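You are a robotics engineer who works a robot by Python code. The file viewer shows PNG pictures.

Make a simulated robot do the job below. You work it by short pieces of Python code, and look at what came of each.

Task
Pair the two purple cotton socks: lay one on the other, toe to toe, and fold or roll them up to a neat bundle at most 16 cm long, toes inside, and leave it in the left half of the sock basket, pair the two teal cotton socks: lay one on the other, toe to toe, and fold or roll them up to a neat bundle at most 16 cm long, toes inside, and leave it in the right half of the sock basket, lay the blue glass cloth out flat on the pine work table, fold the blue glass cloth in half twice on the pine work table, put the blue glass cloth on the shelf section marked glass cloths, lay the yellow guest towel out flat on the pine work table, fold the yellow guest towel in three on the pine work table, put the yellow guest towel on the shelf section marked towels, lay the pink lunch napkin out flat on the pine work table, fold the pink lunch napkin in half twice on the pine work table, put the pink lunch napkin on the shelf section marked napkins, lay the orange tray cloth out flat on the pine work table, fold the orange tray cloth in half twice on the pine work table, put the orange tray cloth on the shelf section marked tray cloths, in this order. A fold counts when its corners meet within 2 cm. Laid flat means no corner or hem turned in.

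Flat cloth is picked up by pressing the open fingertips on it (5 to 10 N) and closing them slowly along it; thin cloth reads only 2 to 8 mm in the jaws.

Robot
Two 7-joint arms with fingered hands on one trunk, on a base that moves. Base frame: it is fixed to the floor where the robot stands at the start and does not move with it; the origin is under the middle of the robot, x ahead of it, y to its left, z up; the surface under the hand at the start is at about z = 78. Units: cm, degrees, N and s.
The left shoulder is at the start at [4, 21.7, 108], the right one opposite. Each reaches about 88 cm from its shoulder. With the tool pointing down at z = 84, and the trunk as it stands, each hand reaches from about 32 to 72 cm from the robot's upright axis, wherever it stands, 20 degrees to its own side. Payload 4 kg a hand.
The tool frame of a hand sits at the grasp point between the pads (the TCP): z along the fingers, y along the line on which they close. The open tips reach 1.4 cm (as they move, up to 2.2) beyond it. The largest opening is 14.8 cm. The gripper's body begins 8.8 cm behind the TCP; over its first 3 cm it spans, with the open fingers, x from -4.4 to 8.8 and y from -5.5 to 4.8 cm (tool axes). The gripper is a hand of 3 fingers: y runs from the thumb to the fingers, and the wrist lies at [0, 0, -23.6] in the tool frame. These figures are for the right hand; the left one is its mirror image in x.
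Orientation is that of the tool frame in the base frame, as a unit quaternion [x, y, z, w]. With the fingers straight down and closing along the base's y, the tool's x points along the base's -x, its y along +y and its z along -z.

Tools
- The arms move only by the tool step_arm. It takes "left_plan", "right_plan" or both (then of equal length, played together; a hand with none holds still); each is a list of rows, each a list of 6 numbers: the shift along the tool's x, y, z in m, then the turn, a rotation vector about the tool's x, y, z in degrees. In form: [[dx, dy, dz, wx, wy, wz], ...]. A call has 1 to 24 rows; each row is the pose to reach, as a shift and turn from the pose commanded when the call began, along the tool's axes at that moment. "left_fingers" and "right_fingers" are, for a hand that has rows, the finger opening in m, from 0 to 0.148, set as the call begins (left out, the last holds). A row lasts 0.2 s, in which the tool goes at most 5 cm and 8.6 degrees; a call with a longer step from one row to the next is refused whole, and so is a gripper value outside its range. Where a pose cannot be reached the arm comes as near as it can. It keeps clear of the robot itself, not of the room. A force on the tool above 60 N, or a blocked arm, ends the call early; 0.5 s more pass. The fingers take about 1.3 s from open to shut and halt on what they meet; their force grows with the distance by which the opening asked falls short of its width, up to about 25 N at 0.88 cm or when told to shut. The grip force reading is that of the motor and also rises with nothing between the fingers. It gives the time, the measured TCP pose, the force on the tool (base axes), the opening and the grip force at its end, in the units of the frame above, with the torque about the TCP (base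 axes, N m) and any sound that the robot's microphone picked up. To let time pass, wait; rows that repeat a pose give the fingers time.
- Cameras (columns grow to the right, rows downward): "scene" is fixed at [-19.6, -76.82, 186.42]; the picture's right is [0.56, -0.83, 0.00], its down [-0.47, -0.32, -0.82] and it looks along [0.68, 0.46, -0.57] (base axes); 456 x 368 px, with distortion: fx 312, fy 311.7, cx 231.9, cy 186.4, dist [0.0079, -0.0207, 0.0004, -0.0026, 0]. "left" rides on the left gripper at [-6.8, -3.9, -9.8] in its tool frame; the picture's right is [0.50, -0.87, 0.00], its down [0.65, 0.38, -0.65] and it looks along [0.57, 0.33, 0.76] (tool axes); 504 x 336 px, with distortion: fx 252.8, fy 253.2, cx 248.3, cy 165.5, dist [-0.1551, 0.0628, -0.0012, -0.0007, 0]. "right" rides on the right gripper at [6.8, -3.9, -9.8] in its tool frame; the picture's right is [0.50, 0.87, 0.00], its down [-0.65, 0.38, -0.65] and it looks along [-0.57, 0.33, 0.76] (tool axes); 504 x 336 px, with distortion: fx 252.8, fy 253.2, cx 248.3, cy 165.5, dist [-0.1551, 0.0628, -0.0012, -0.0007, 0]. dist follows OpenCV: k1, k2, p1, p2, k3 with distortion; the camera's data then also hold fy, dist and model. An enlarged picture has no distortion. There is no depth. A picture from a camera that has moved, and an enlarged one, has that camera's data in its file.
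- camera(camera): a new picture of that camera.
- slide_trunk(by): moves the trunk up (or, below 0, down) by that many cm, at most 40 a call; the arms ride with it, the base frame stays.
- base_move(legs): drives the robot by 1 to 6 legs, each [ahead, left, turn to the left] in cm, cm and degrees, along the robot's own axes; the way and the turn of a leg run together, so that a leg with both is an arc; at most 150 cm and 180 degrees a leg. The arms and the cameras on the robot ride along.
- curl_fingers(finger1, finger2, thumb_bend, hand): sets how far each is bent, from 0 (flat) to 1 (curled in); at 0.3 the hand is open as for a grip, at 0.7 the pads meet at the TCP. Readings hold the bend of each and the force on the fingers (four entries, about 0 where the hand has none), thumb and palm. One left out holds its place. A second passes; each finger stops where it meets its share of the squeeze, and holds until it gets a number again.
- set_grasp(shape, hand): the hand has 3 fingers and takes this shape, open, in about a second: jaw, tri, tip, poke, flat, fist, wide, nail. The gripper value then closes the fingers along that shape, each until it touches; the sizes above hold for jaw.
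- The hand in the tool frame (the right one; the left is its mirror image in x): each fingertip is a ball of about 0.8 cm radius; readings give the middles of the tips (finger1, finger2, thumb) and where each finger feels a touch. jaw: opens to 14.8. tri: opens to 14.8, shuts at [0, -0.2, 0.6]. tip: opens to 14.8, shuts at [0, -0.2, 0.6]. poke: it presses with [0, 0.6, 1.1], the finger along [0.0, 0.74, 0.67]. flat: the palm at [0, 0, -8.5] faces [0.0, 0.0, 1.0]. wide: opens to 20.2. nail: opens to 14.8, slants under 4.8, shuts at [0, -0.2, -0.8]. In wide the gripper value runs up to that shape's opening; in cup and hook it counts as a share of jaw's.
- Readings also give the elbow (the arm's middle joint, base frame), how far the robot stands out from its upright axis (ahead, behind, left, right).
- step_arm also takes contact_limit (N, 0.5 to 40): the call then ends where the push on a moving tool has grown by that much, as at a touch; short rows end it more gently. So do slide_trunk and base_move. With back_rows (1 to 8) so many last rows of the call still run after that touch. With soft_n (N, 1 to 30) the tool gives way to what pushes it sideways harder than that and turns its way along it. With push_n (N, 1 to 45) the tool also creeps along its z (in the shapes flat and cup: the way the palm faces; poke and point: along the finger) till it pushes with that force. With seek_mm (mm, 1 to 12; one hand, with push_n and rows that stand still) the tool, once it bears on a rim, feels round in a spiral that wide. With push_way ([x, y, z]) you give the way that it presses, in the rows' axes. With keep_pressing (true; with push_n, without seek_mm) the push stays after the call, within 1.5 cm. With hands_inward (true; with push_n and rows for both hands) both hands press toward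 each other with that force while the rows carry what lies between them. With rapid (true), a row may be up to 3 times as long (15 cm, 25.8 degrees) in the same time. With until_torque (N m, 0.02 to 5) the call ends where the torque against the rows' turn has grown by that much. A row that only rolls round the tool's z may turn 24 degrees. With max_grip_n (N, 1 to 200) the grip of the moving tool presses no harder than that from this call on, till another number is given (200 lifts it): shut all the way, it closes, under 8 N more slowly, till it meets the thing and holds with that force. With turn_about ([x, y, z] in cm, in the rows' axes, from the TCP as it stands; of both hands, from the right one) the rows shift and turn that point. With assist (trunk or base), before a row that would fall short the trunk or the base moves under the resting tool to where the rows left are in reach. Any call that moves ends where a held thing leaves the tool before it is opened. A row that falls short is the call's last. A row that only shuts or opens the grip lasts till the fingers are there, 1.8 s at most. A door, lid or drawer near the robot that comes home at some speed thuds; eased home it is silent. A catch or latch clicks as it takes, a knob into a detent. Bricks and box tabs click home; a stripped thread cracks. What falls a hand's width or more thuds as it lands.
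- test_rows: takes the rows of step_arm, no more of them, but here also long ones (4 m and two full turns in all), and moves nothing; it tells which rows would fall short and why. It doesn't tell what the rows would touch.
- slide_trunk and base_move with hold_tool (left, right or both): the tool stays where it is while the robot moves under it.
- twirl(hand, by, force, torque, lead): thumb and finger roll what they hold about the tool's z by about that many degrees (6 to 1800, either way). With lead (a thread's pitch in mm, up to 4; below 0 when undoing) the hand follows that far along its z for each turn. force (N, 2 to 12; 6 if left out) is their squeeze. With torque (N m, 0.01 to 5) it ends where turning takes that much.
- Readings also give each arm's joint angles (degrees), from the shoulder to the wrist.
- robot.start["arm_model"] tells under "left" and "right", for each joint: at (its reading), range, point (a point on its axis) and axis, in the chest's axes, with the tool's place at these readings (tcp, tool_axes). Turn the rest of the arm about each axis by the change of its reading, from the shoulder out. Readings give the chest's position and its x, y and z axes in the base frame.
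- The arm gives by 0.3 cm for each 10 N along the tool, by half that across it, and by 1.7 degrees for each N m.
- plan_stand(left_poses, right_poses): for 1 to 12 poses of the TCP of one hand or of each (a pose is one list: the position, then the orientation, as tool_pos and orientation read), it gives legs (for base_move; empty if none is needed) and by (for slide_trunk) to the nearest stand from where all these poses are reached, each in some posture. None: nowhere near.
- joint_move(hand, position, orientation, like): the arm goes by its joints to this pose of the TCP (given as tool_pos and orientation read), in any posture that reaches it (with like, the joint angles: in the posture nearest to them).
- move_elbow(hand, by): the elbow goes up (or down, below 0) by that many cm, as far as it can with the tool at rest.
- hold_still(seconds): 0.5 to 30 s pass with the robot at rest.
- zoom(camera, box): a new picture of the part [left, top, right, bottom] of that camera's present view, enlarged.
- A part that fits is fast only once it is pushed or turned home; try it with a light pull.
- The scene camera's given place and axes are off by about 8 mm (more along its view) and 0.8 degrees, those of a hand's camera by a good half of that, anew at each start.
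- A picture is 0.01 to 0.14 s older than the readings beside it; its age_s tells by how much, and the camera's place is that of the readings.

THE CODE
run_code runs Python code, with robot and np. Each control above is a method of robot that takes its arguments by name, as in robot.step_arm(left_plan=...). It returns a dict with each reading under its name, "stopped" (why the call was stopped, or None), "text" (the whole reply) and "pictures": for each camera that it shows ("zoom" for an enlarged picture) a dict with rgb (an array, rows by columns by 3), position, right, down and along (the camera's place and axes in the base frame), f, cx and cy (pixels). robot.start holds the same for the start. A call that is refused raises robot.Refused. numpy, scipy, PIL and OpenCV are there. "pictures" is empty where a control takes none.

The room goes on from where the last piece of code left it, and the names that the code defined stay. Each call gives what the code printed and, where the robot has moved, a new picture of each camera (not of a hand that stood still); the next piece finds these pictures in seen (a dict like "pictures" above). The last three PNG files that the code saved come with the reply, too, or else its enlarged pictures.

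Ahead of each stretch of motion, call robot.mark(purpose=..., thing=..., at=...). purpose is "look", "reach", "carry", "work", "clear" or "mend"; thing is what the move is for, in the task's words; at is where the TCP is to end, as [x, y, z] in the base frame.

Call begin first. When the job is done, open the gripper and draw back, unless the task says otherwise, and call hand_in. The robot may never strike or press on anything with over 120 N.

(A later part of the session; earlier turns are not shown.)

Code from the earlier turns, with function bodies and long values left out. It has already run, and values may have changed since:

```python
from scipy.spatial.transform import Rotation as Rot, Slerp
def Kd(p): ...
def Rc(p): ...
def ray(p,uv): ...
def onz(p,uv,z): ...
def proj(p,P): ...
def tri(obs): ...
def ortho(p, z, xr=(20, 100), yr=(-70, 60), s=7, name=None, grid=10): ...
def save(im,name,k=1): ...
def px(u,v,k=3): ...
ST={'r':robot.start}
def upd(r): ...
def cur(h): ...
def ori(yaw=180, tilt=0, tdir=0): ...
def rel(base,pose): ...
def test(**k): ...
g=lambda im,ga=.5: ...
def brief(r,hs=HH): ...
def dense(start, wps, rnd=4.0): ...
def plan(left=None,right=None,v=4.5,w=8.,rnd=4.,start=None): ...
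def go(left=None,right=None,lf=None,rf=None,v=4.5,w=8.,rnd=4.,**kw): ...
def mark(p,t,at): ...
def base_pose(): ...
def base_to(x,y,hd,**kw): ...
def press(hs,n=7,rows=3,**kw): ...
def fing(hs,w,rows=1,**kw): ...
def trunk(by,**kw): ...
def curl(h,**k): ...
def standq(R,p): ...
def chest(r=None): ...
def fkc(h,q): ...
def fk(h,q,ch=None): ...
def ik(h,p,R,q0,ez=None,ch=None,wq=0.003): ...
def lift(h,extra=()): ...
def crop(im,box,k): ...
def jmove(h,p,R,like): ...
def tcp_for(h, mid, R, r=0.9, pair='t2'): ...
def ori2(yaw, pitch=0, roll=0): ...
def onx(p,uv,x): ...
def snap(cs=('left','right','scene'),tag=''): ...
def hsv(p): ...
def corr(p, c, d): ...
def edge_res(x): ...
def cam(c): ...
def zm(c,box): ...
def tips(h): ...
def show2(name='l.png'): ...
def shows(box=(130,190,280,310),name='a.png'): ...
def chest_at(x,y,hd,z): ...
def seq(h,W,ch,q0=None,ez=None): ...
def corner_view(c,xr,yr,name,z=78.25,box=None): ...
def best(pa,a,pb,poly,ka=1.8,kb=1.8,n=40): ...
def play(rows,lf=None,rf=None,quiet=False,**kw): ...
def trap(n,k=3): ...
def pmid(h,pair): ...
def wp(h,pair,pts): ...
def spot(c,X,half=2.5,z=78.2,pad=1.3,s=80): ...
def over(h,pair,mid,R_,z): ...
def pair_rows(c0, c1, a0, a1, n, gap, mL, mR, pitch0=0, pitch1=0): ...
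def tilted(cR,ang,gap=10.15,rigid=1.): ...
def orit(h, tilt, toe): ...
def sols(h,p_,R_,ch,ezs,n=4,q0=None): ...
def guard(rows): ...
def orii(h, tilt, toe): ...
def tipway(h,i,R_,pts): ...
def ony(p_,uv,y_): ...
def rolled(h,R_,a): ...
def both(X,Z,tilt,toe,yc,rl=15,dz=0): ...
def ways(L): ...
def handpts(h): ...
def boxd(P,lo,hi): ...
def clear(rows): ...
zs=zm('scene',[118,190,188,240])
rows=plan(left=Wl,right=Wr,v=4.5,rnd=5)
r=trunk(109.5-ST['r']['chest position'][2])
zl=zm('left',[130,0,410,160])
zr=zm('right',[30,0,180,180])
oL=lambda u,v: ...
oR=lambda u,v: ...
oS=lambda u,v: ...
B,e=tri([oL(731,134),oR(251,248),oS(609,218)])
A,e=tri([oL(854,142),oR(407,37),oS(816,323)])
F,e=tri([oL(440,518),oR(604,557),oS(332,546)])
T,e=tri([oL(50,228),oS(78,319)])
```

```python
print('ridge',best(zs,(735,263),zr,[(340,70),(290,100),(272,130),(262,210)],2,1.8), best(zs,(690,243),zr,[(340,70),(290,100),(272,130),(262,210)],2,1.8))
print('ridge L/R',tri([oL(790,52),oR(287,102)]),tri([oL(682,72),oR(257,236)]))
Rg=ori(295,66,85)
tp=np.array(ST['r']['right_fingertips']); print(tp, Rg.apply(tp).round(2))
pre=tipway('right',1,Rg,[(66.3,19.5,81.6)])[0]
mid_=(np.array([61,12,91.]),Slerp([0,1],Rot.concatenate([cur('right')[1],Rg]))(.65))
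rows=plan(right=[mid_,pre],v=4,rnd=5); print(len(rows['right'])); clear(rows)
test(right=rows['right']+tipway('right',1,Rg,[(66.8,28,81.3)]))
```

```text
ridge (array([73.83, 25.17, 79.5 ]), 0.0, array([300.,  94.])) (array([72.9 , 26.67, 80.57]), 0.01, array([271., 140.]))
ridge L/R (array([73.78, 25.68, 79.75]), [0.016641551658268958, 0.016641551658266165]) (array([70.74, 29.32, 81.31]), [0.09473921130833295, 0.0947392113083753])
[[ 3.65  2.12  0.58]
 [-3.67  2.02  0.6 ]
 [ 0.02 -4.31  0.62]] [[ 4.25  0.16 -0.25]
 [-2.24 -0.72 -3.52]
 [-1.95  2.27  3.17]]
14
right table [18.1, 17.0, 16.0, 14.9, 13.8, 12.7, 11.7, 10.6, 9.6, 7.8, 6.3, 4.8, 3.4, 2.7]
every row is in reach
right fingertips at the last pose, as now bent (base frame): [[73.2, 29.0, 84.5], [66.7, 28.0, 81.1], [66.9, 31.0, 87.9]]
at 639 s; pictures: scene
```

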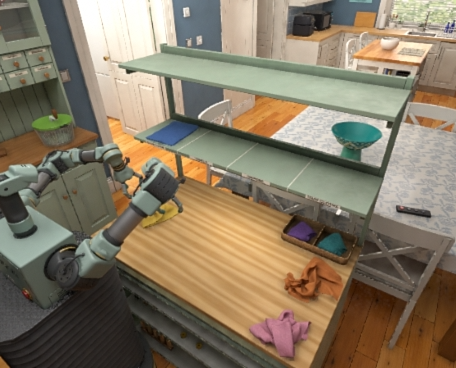

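```python
mark('reach','yellow guest towel',[67.1,28,83.7])
preP=np.array([66.4,19.5,84.4])
rows=plan(right=[mid_,(preP,Rg)],v=4,rnd=5)
r=play(rows,rf=5)
curl('right',finger1=.38,finger2=.6,thumb_bend=.52); print(tips('right').round(2))
```

```text
R p [66.26, 19.58, 84.24] F [0.4, -0.3, -0.1] w 4.94 g 0.1 q [71, 26, -81, 58, -56, 62, -129] el [39, -14, 99]
right bend [0.38, 0.6, 0.52] tips [[5.73, 3.36, 0.58], [-2.27, 1.31, 0.6], [0.04, -4.16, 0.59]] w 7.9 g 0.1 ff [0.1, 0.0, 0.1, 0.1, 0.0, 0.0] F [-0.7, -0.3, 0.3] None
[[72.89 19.45 83.94]
 [64.89 19.27 81.9 ]
 [64.37 21.75 87.28]]
at 644 s; pictures: scene, right
```

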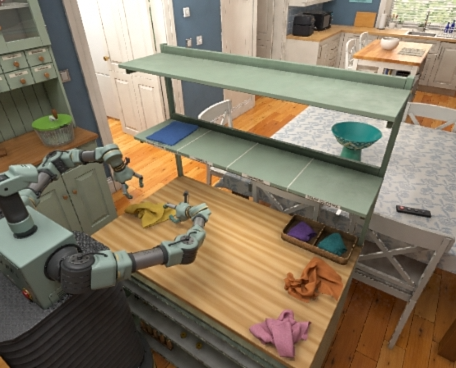

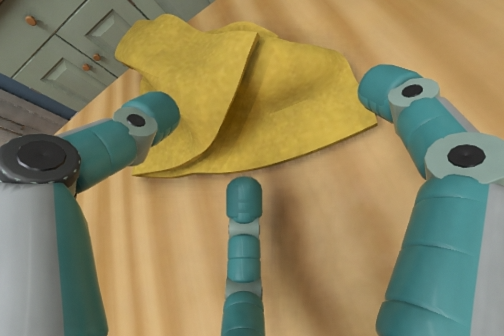

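```python
pr=cam('right'); save(g(pr['rgb'],.8),'a.png',1.8)
poly=[(257*1.8,33*1.8),(247*1.8,65*1.8),(234*1.8,97*1.8),(221*1.8,128*1.8),(206*1.8,150*1.8),(180*1.8,164*1.8),(133*1.8,175*1.8)]
for s_ in [(609,218),(606,260),(600,305),(590,345),(570,390),(520,440)]:
    print('long',best(zs,s_,pr,poly,2,1.8))
for s_ in [(251,248),(330,272),(410,303),(490,340)]:
    print('longR',best(zr,s_,pr,poly,1.8,1.8))
```

```text
long (array([69.54, 27.45, 83.78]), 0.01, array([462.,  62.]))
long (array([68.09, 26.38, 83.04]), 0.0, array([445., 116.]))
long (array([66.34, 25.17, 82.43]), 0.0, array([422., 173.]))
long (array([64.85, 24.44, 81.73]), 0.0, array([403., 218.]))
long (array([62.24, 22.98, 81.92]), 0.0, array([353., 280.]))
long (array([61.19, 25.28, 79.02]), 0.0, array([365., 273.]))
longR (array([69.62, 27.79, 83.61]), 0.0, array([463.,  59.]))
longR (array([67.84, 26.38, 82.83]), 0.01, array([442., 123.]))
longR (array([65.71, 24.92, 82.09]), 0.01, array([414., 192.]))
longR (array([62.53, 19.24, 87.56]), 0.0, array([244., 314.]))
at 644 s; pictures: a.png
```

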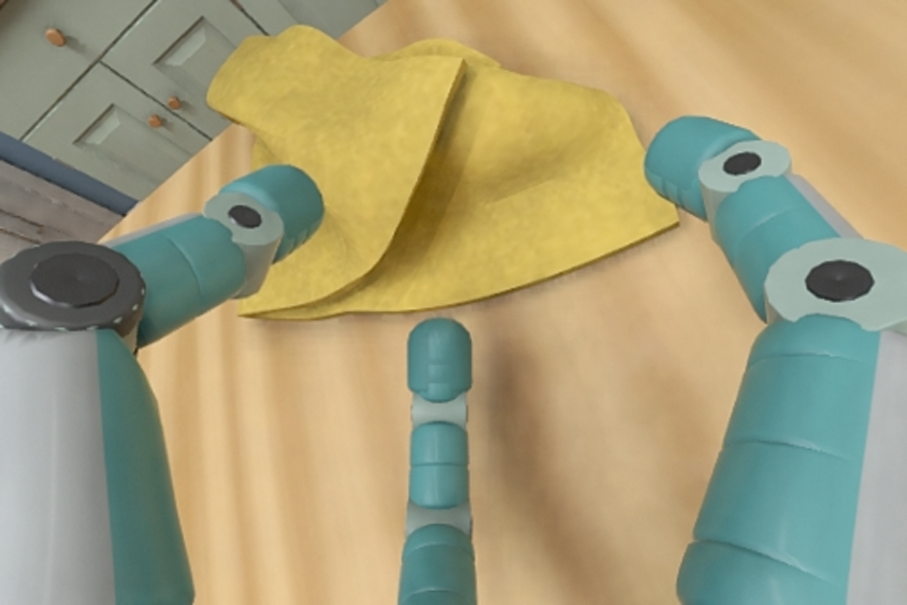

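```python
W_=tipway('right',1,Rg,[(66.5,22.5,80.9),(66.4,25.5,80.75),(66.3,27.3,80.9),(66.2,27.5,81.7)])
rows=plan(right=W_,v=1.6,rnd=.6); print(len(rows['right']))
r=play(rows); print(tips('right').round(2))
```

```text
7
R p [67.62, 27.83, 83.99] F [0.0, 0.2, 0.6] w 7.92 g 0.0 q [72, 14, -81, 49, -56, 59, -127] el [41, -7, 99]
[[74.28 27.79 83.74]
 [66.32 27.55 81.63]
 [65.74 29.99 87.06]]
at 646 s; pictures: scene, right
```

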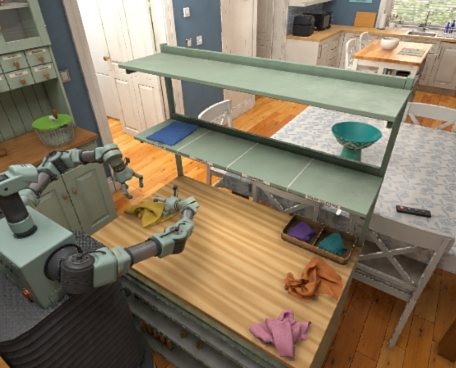

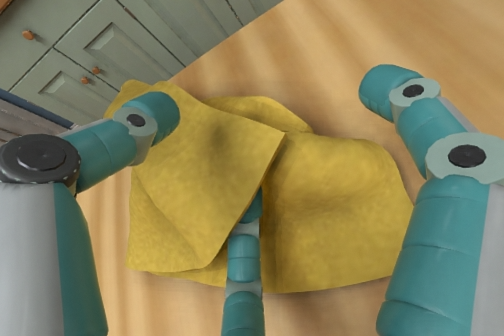

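```python
pr=cam('right'); zl=zm('left',[290,0,410,80]); save(g(zl['rgb'],.8),'a.png',1.8)
zs=zm('scene',[145,190,195,230]); save(g(zs['rgb'],.8),'b.png',1.8)
```

```text
at 646 s; pictures: a.png, b.png
```

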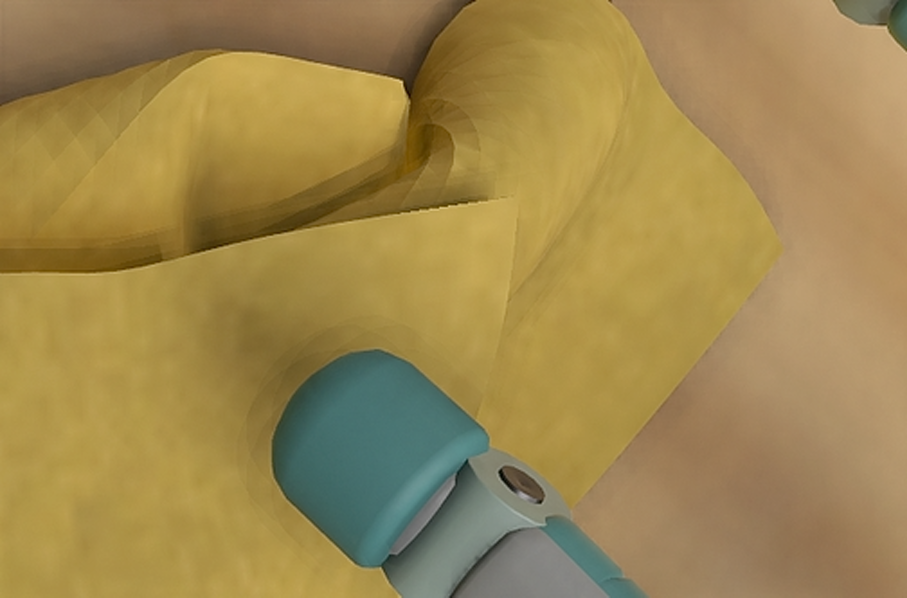

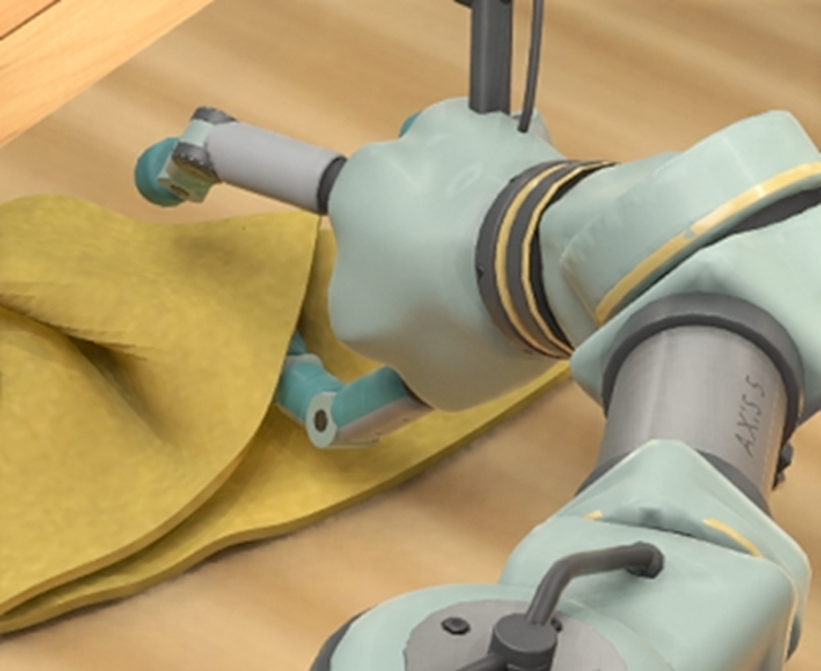

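```python
print(tri([(pr,[284,133]),(zl,px(517,197,1.8)),(zs,px(320,214,1.8))]))
r=curl('right',finger2=.745,thumb_bend=.745); print(tips('right').round(2))
save(g(cam('right')['rgb'],.8),'a.png',1.6)
```

```text
(array([69.88, 28.1 , 83.61]), [0.2080545561764517, 0.1748441619971811, 0.060694137254518395])
right bend [0.38, 0.71, 0.69] tips [[5.73, 3.36, 0.58], [-0.48, 0.55, 0.43], [-0.02, -1.06, 0.66]] w 5.79 g 0.0 ff [0.0, 0.0, 0.0, 0.0, 0.1, 0.0] F [0.8, 0.1, -0.3] None
[[74.26 27.81 83.77]
 [67.47 27.97 83.19]
 [67.13 28.86 84.58]]
at 648 s; pictures: scene, right, a.png
```

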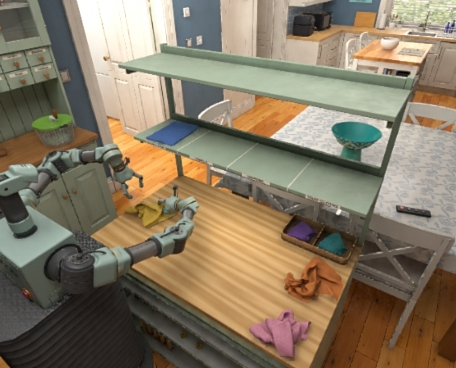

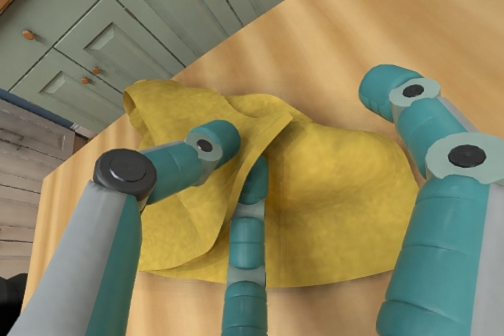

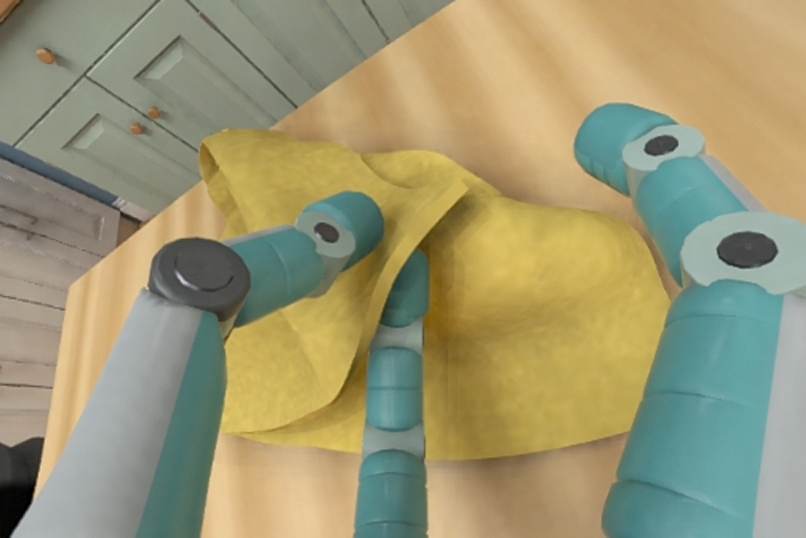

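```python
pr_,Rr_=cur('right'); pl_,Rl_=cur('left')
Wr=[(pr_+[-.5,-.3,2.5],Rr_),(np.array([59,21,96.]),ori(265,40,75)),(np.array([48,6,98.]),ori2(195,0,5))]
Wl=[(pl_+[0,1,1.5],Rl_),(np.array([59,39,100.]),ori(125,15,5)),(np.array([66,26,93.]),ori(88,22,28))]
rows=plan(left=Wl,right=Wr,v=3.2,rnd=4); print(len(rows['right'])); clear(rows)
t_=test(**rows)
if 'every row' in t_['text']:
    mark('work','yellow guest towel',Wr[-1][0])
    r=play(rows,lf=4.5)
```

```text
17
every row is in reach
left fingertips at the last pose, as now bent (base frame): [[69.7, 27.8, 94.1], [62.6, 28.4, 91.7], [66.2, 21.8, 91.7]]
right fingertips at the last pose, as now bent (base frame): [[46.4, -0.5, 97.0], [47.3, 6.2, 97.8], [49.0, 6.2, 97.6]]
L p [66.06, 25.84, 93.05] F [-0.5, 0.3, 0.0] w 4.6 g 0.0 q [102, 9, -99, 74, -133, 105, -60] el [43, 45, 116]
R p [48.04, 5.93, 98.2] F [-0.3, -0.2, 1.2] w 5.63 g 0.1 q [133, 31, -129, 109, -76, 76, 21] el [32, -17, 131]
at 653 s; pictures: scene, right, left
```

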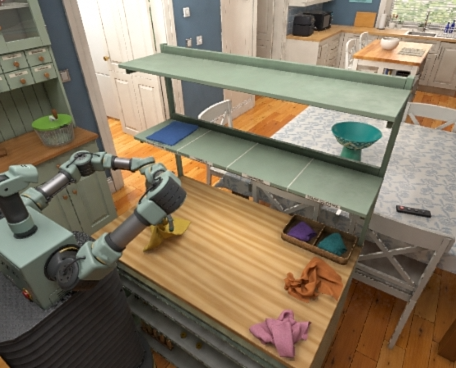

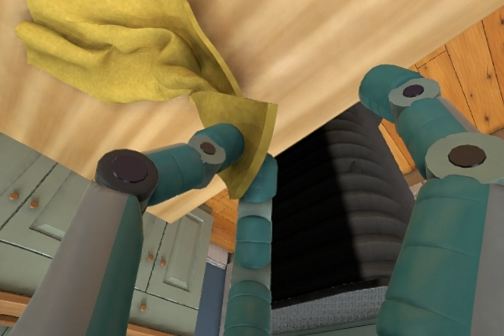

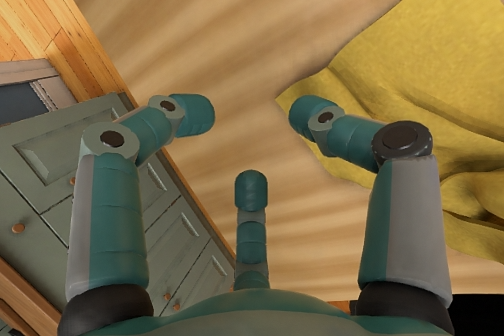

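```python
zs=zm('scene',[135,200,205,260]); save(g(zs['rgb'],.8),'a.png',1.8)
pl=cam('left'); ortho(pl,78.5,(45,82),(5,45),20,'b.png',grid=5)
pr=cam('right'); ortho(pr,78.5,(45,82),(5,45),20,'c.png',grid=5)
```

```text
at 653 s; pictures: a.png, b.png, c.png
```

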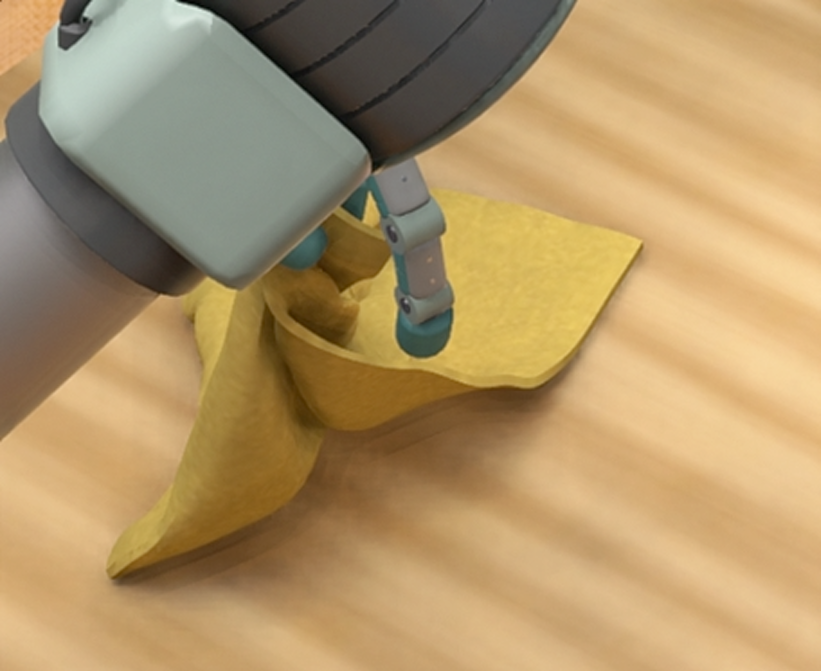

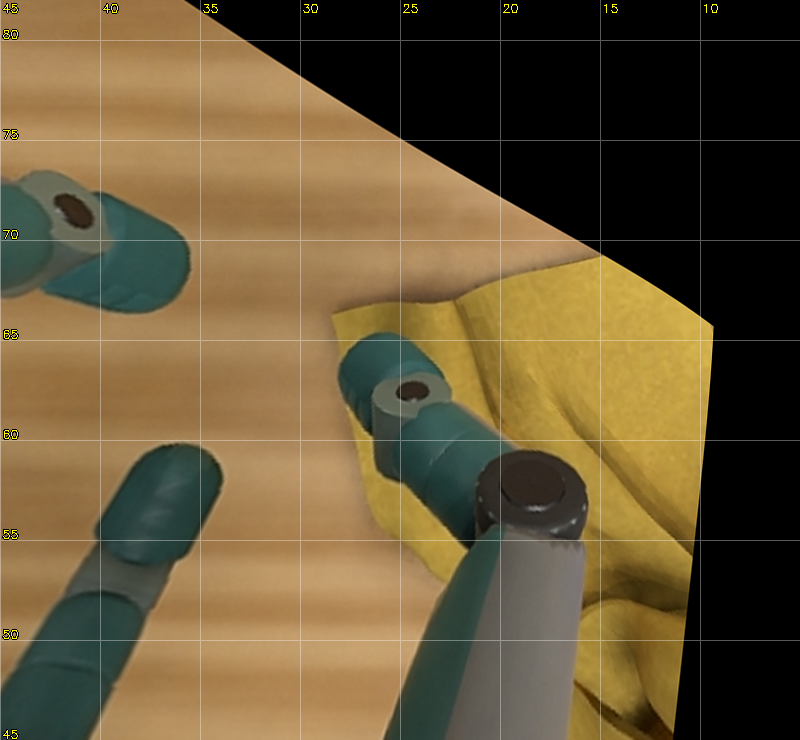

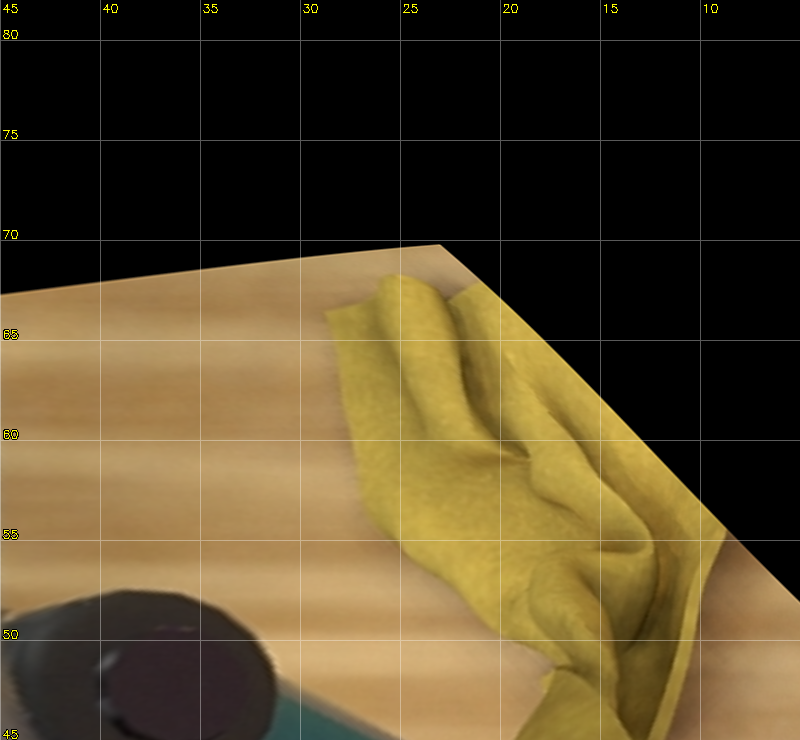

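```python
for nm,uv in (('A',(643,241)),('longedge',(560,362)),('short',(440,188)),('short2',(545,214)),('D',(112,577))):
    print(nm,onz(zs,[px(*uv,1.8)],78.4).round(1))
ortho(zs,78.4,(38,82),(-5,35),18,'a.png',grid=5)
zr=zm('right',[170,60,330,230]); save(g(zr['rgb'],.7),'b.png',1.6)
```

```text
A [[70.  10.5 78.4]]
longedge [[61.7  8.5 78.4]]
short [[67.8 21.2 78.4]]
short2 [[69.1 15.7 78.4]]
D [[41.8 15.8 78.4]]
at 653 s; pictures: a.png, b.png
```

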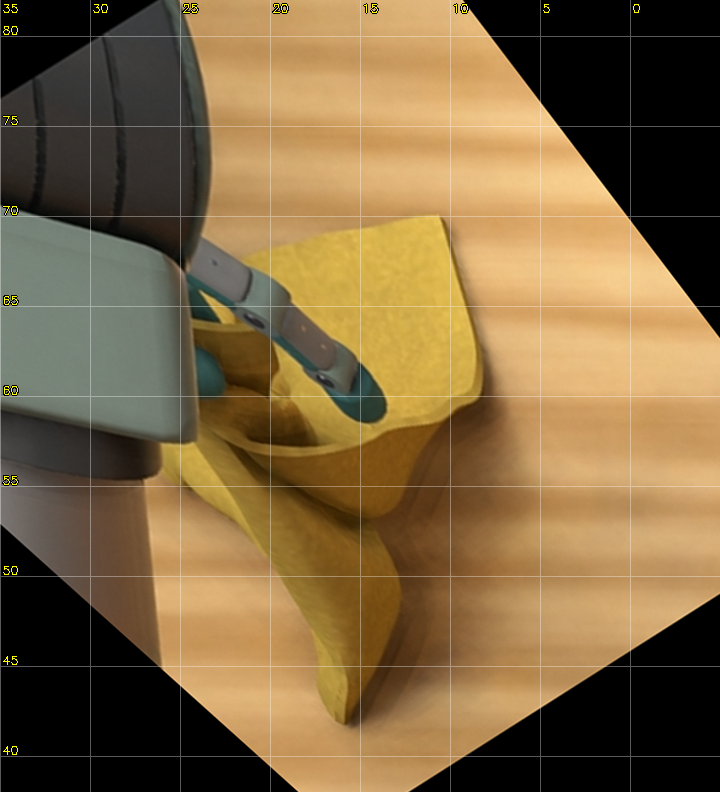

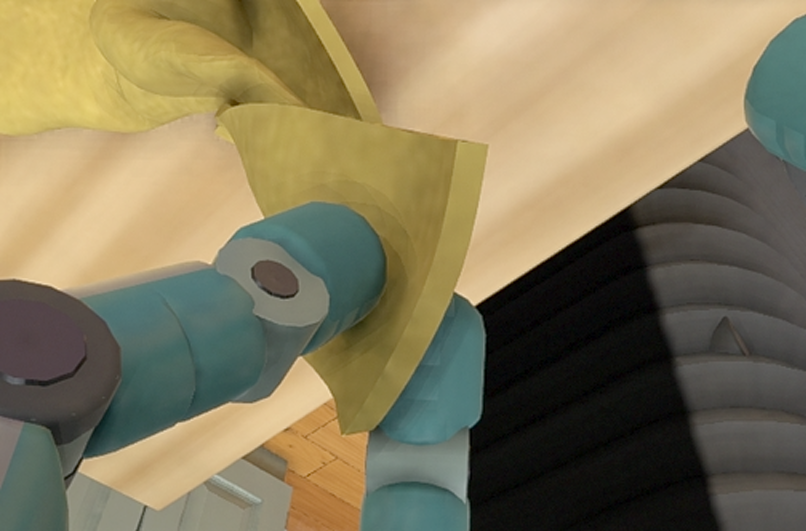

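```python
mark('work','yellow guest towel',[54,-26,91])
base_to(2.4,3,0)
Wr=[(np.array([54,-26,91.]),ori2(200,3,0))]
Wl=[(np.array([60,14,92.]),ori(125,12,35))]
rows=plan(left=Wl,right=Wr,v=3,rnd=4); t_=test(**rows)
if 'every row' in t_['text']: r=play(rows)
zs=zm('scene',[150,205,240,285]); save(g(zs['rgb'],.8),'a.png',1.8)
```

```text
base [2.02, 3.03, -0.0] None
every row is in reach
left fingertips at the last pose, as now bent (base frame): [[61.3, 16.9, 91.9], [57.1, 13.9, 90.8], [61.9, 11.6, 91.4]]
right fingertips at the last pose, as now bent (base frame): [[52.9, -32.4, 90.3], [53.1, -26.0, 90.5], [54.7, -25.6, 90.5]]
L p [59.94, 14.14, 92.05] F [0.8, -1.0, -1.5] w 4.6 g 0.0 q [98, 21, -92, 87, -133, 114, -28] el [41, 35, 114]
R p [53.98, -25.96, 91.07] F [-1.0, -0.1, 0.6] w 5.63 g 0.1 q [121, 45, -127, 100, -98, 84, 1] el [31, -43, 122]
at 658 s; pictures: scene, right, left, a.png
```

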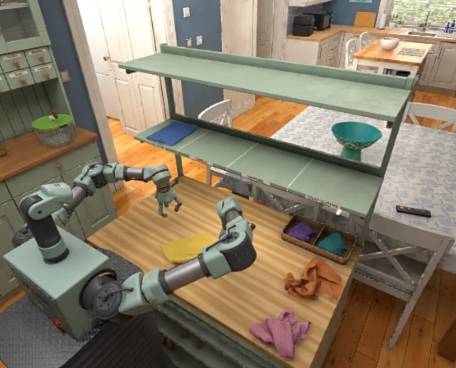

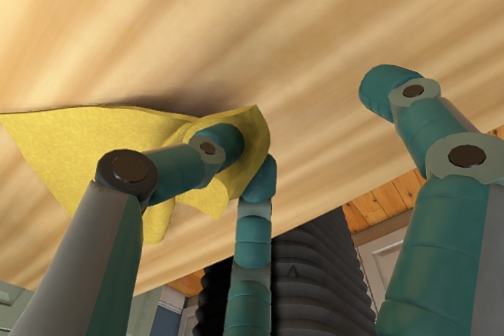

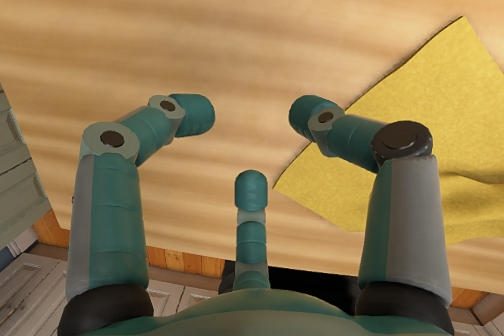

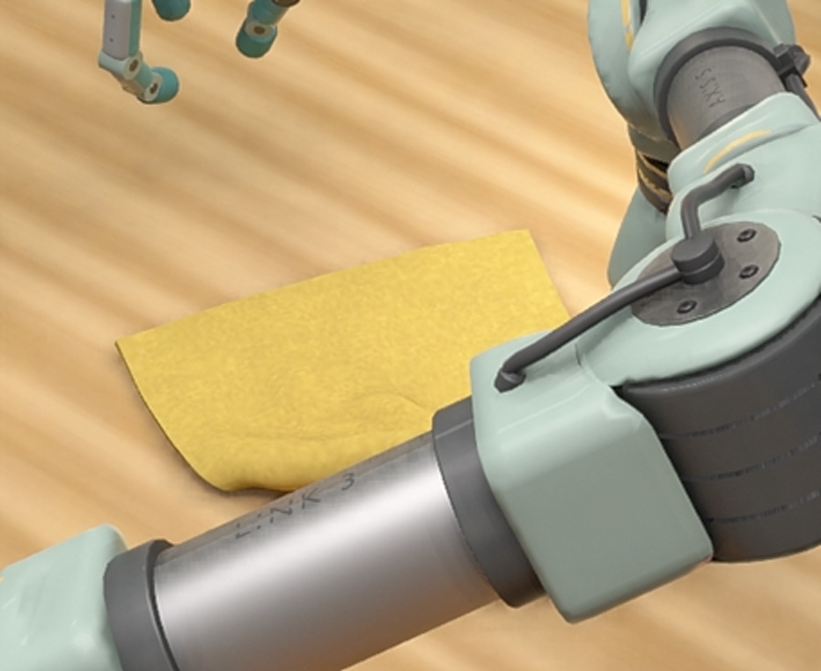

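```python
pl=cam('left'); pr=cam('right')
for nm,uv in (('A',(528,230)),('longedge',(570,315)),('C',(116,342)),('C edge',(165,435))):
    print(nm,onz(zs,[px(*uv,1.8)],78.4).round(1))
print('left cam',onz(pl,[[464,15],[272,187],[502,72],[340,228]],78.4).round(1))
print('right cam',onz(pr,[[0,114],[60,109],[120,104]],78.4).round(1))
ortho(pl,78.4,(36,76),(-20,25),18,'a.png',grid=5)
```

```text
A [[68.6 -2.4 78.4]]
longedge [[64.2 -8.6 78.4]]
C [[48.7 11.9 78.4]]
C edge [[45.   4.7 78.4]]
left cam [[68.7 -2.2 78.4]
 [48.5 11.7 78.4]
 [64.7 -7.8 78.4]
 [43.3  1.7 78.4]]
right cam [[ 68.3  -2.5  78.4]
 [ 64.   -8.4  78.4]
 [ 59.9 -14.1  78.4]]
at 658 s; pictures: a.png
```

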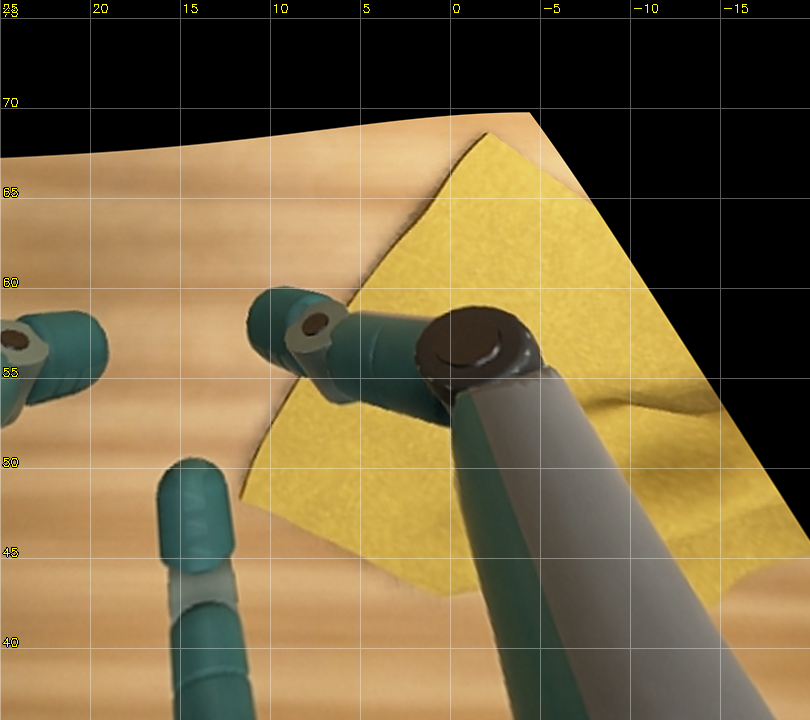

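```python
A=np.array([68.6,-2.3]); ul=np.array([-.58,-.814]); us=np.array([-.819,.574])
midA=A+2.0*ul+2.25*us
mark('reach','yellow guest towel',[*midA,79.7])
base_to(2.5,-6,0,hold_tool='right')
curl('left',finger1=.3,finger2=.585,thumb_bend=.585)
RA=ori(115,6,55)
pA=over('left','t2',midA,RA,81.0); print(pA)
rows=plan(left=[(pA+[-1,1,4],RA),(pA,RA)],v=3.5,rnd=2); t_=test(**rows)
if 'every row' in t_['text']: r=play(rows); print(tips('left').round(2))
```

```text
base [2.89, -6.36, 0.3] None
left bend [0.38, 0.58, 0.57] tips [[-5.78, 3.37, 0.83], [2.73, 1.51, 0.62], [0.04, -3.09, 0.6]] w 7.17 g 0.0 ff [0.1, 0.0, 0.1, 0.0, 0.1, 0.0] F [-0.1, 0.2, -1.3] None
[66.48 -1.39 81.  ]
every row is in reach
left fingertips at the last pose, as now bent (base frame): [[70.3, 4.2, 80.8], [63.4, -1.1, 80.1], [67.8, -4.1, 80.1]]
L p [66.61, -1.44, 80.85] F [-0.3, -0.5, 0.4] w 8.51 g 0.1 q [87, 3, -95, 49, -127, 103, -51] el [43, 15, 108]
[[71.34  5.18 81.11]
 [63.54 -1.16 80.07]
 [67.91 -4.2  80.09]]
at 664 s; pictures: scene, left
```

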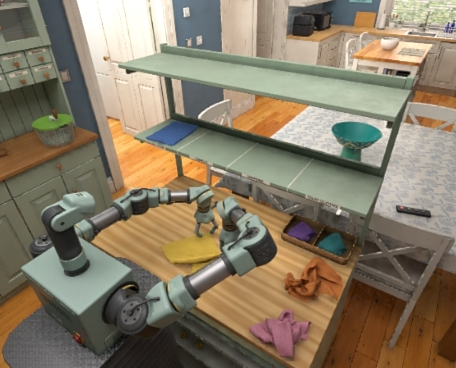

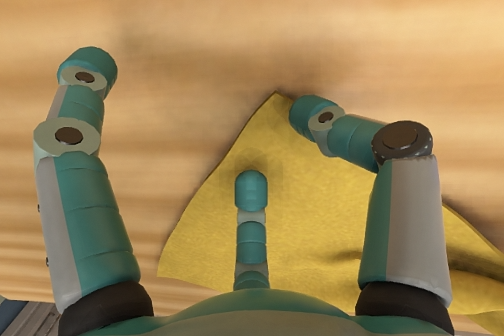

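```python
pl=cam('left'); print(onz(pl,[[277,91],[293,99],[230,150],[157,276],[440,198],[500,250]],78.35).round(2))
```

```text
[[ 68.67  -2.95  78.35]
 [ 68.17  -3.82  78.35]
 [ 64.86   0.15  78.35]
 [ 47.19  11.45  78.35]
 [ 60.24 -14.88  78.35]
 [ 53.57 -22.57  78.35]]
at 664 s; pictures: none, as the robot has not moved
```

```python
p_,R_=cur('left')
r=play({'left':[(p_+[-.25,-.45,-.5],R_),(p_+[-.25,-.45,-.75],R_)]})
r=press('left',8,rows=5); print(tips('left').round(2))
curl('left',finger2=.745,thumb_bend=.745)
r=play(lift('left',[(0,0,3.5)]))
```

```text
L p [66.3, -1.73, 80.2] F [-0.5, -0.1, 0.3] w 8.51 g 0.0 q [87, 3, -95, 50, -127, 102, -50] el [43, 15, 107]
L p [66.32, -1.68, 79.83] F [-0.7, 0.0, 7.8] w 8.5 g 0.1 q [86, 2, -95, 48, -127, 102, -50] el [43, 14, 107]
[[71.04  4.95 80.05]
 [63.37 -1.31 79.11]
 [67.6  -4.35 79.13]]
left bend [0.3, 0.66, 0.71] tips [[-7.06, 4.01, 0.58], [1.34, 0.86, 0.5], [0.04, -0.48, 0.27]] w 6.88 g 0.0 ff [0.0, 0.0, 0.0, 0.0, 0.1, 0.0] F [-1.6, -0.6, 5.8] None
L p [66.43, -1.66, 82.81] F [-0.3, -0.6, 0.7] w 6.89 g 0.1 q [90, 3, -96, 50, -126, 105, -51] el [43, 14, 109]
at 670 s; pictures: scene, left
```

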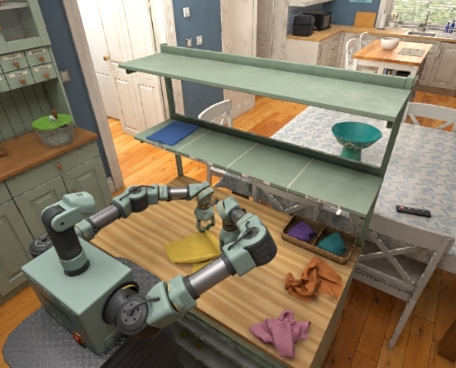

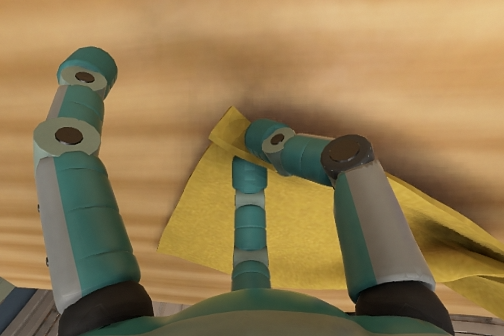

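```python
Wl=wp('left','t2',[((62,2,93),ori(130,4,55)),((46,10.5,107),ori(150))])
Wr=wp('right','t2',[((51,-25,98),ori(205)),((46,-22.5,107),ori(210))])
rows=plan(left=Wl,right=Wr,v=3.5,rnd=5); t_=test(**rows)
if 'every row' in t_['text']:
    mark('work','yellow guest towel',Wl[-1][0]); r=play(rows)
zs=zm('scene',[135,170,245,290]); save(g(zs['rgb'],.8),'a.png',1.8)
```

```text
every row is in reach
left fingertips at the last pose, as now bent (base frame): [[46.4, 19.1, 106.9], [45.0, 10.4, 106.9], [46.8, 10.7, 107.1]]
right fingertips at the last pose, as now bent (base frame): [[46.2, -29.3, 106.8], [45.3, -22.9, 107.0], [46.8, -22.2, 106.9]]
L p [46.26, 10.95, 107.51] F [-0.2, -1.1, 0.2] w 6.91 g 0.0 q [114, 37, -82, 104, -116, 135, -8] el [35, 35, 122]
R p [46.22, -22.61, 107.51] F [0.1, 1.6, 0.3] w 5.63 g 0.1 q [136, 34, -115, 104, -86, 103, -2] el [30, -46, 132]
at 673 s; pictures: scene, right, left, a.png
```

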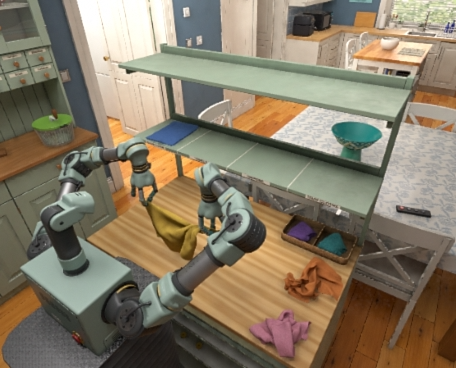

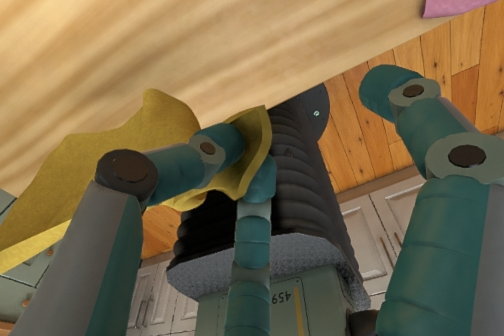

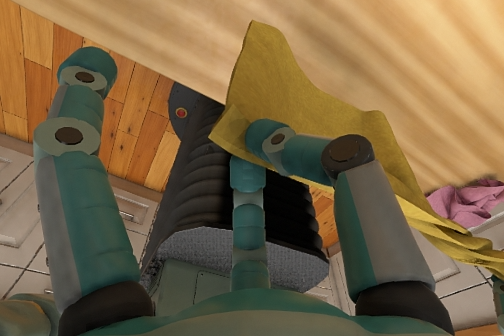

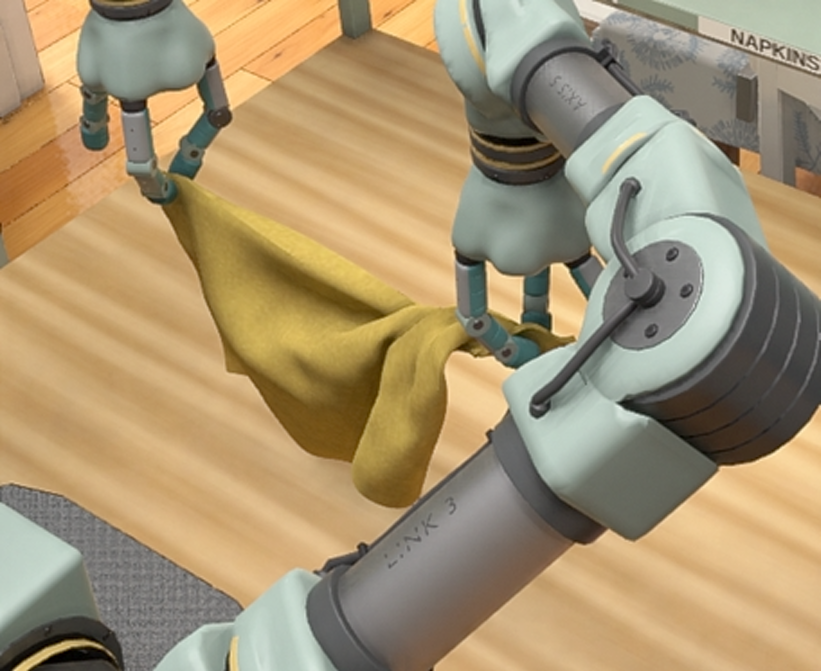

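```python
mark('mend','yellow guest towel',[46,11,127])
trunk(19.5)
Wr=[(np.array([46,-14,121.]),ori2(210,0,12))]
r=go(right=Wr,v=3)
curl('right',finger2=.5,thumb_bend=.5)
r=go(right=[(np.array([44,-20,119.]),ori(225,35,80))],v=3)
r=upd(robot.hold_still(seconds=1.0))
zs=zm('scene',[100,130,230,270]); save(g(zs['rgb'],.8),'a.png',1.8)
```

```text
chest [3.35, -6.04, 128.77] None
R p [45.74, -13.97, 121.08] F [-0.1, 0.3, 0.0] w 5.63 g 0.0 q [124, 32, -107, 110, -83, 85, 17] el [34, -44, 147]
right bend [0.38, 0.5, 0.5] tips [[5.73, 3.36, 0.58], [-3.87, 2.19, 0.66], [0.05, -4.5, 0.7]] w 8.22 g 0.0 ff [0.0, 0.0, 0.0, 0.1, 0.0, 0.0] F [0.2, -1.1, 0.3] None
R p [44.28, -20.21, 118.96] F [-0.7, 0.4, 0.3] w 8.23 g 0.0 q [115, 59, -102, 125, -83, 67, -1] el [27, -57, 137]
at 684 s; pictures: scene, right, left, a.png
```

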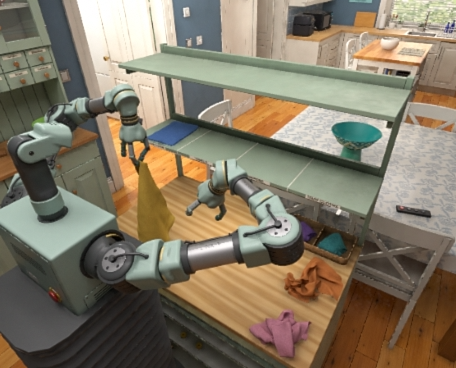

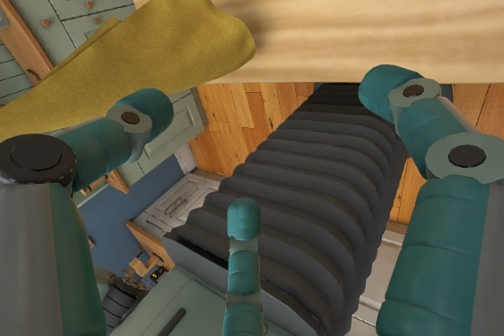

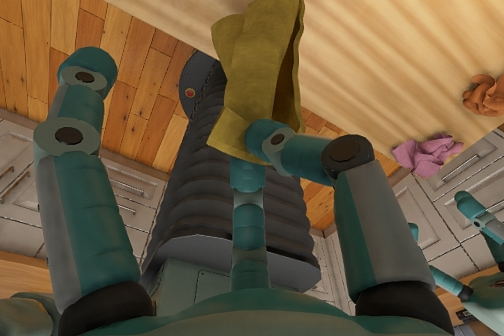

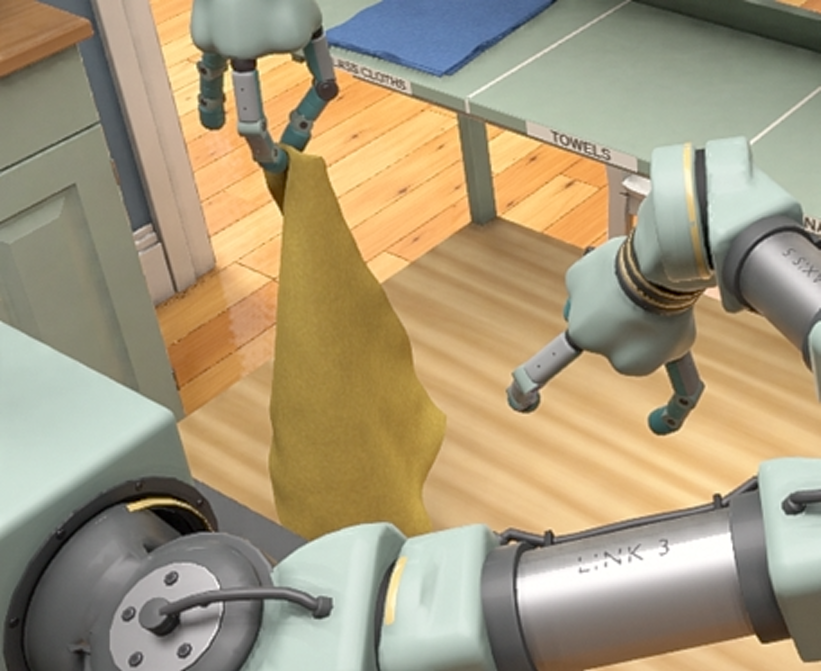

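```python
zl=zm('left',[180,0,340,170]); save(g(zl['rgb'],.6),'a.png',1.8)
zr=zm('right',[0,0,280,150]); save(g(zr['rgb'],.6),'b.png',1.8)
```

```text
at 687 s; pictures: a.png, b.png
```

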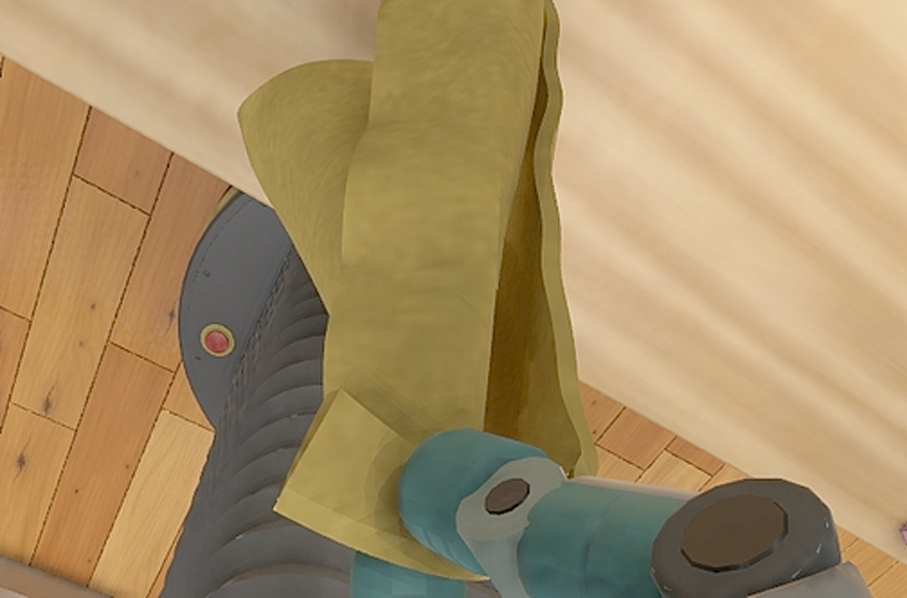

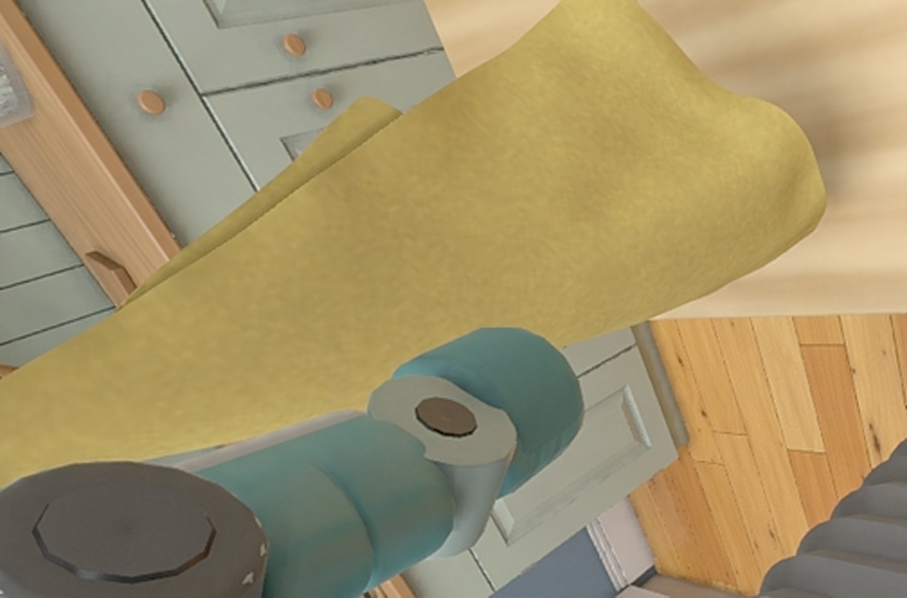

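```python
cL=cur('left')[0]+cur('left')[1].apply(pmid('left','t2'))
Wl=wp('left','t2',[(cL+[2,0,0],ori(65))])
Rs=ori(210,68,90)
Wr=[(np.array([45,-9,96.]),Rs)]
rows=plan(left=Wl,right=Wr,v=3.5,w=7); t_=test(**rows)
if 'every row' in t_['text']:
    mark('reach','yellow guest towel',[45,2,94]); r=play(rows)
    r=upd(robot.hold_still(seconds=.8))
zs=zm('scene',[120,190,200,270]); save(g(zs['rgb'],.8),'a.png',1.8)
```

```text
every row is in reach
left fingertips at the last pose, as now bent (base frame): [[56.3, 10.7, 126.5], [47.6, 11.3, 126.4], [48.0, 9.6, 126.7]]
right fingertips at the last pose, as now bent (base frame): [[44.7, -10.7, 89.6], [40.9, -7.4, 97.9], [48.6, -7.4, 97.9]]
L p [48.23, 10.08, 127.16] F [-0.5, -1.3, -0.5] w 6.9 g 0.1 q [120, 34, -92, 99, -107, 125, -92] el [34, 34, 144]
R p [44.54, -8.81, 96.05] F [-0.6, 0.6, 0.5] w 8.23 g 0.0 q [56, 48, -88, 105, -55, 32, -30] el [29, -52, 114]
at 695 s; pictures: scene, right, left, a.png
```

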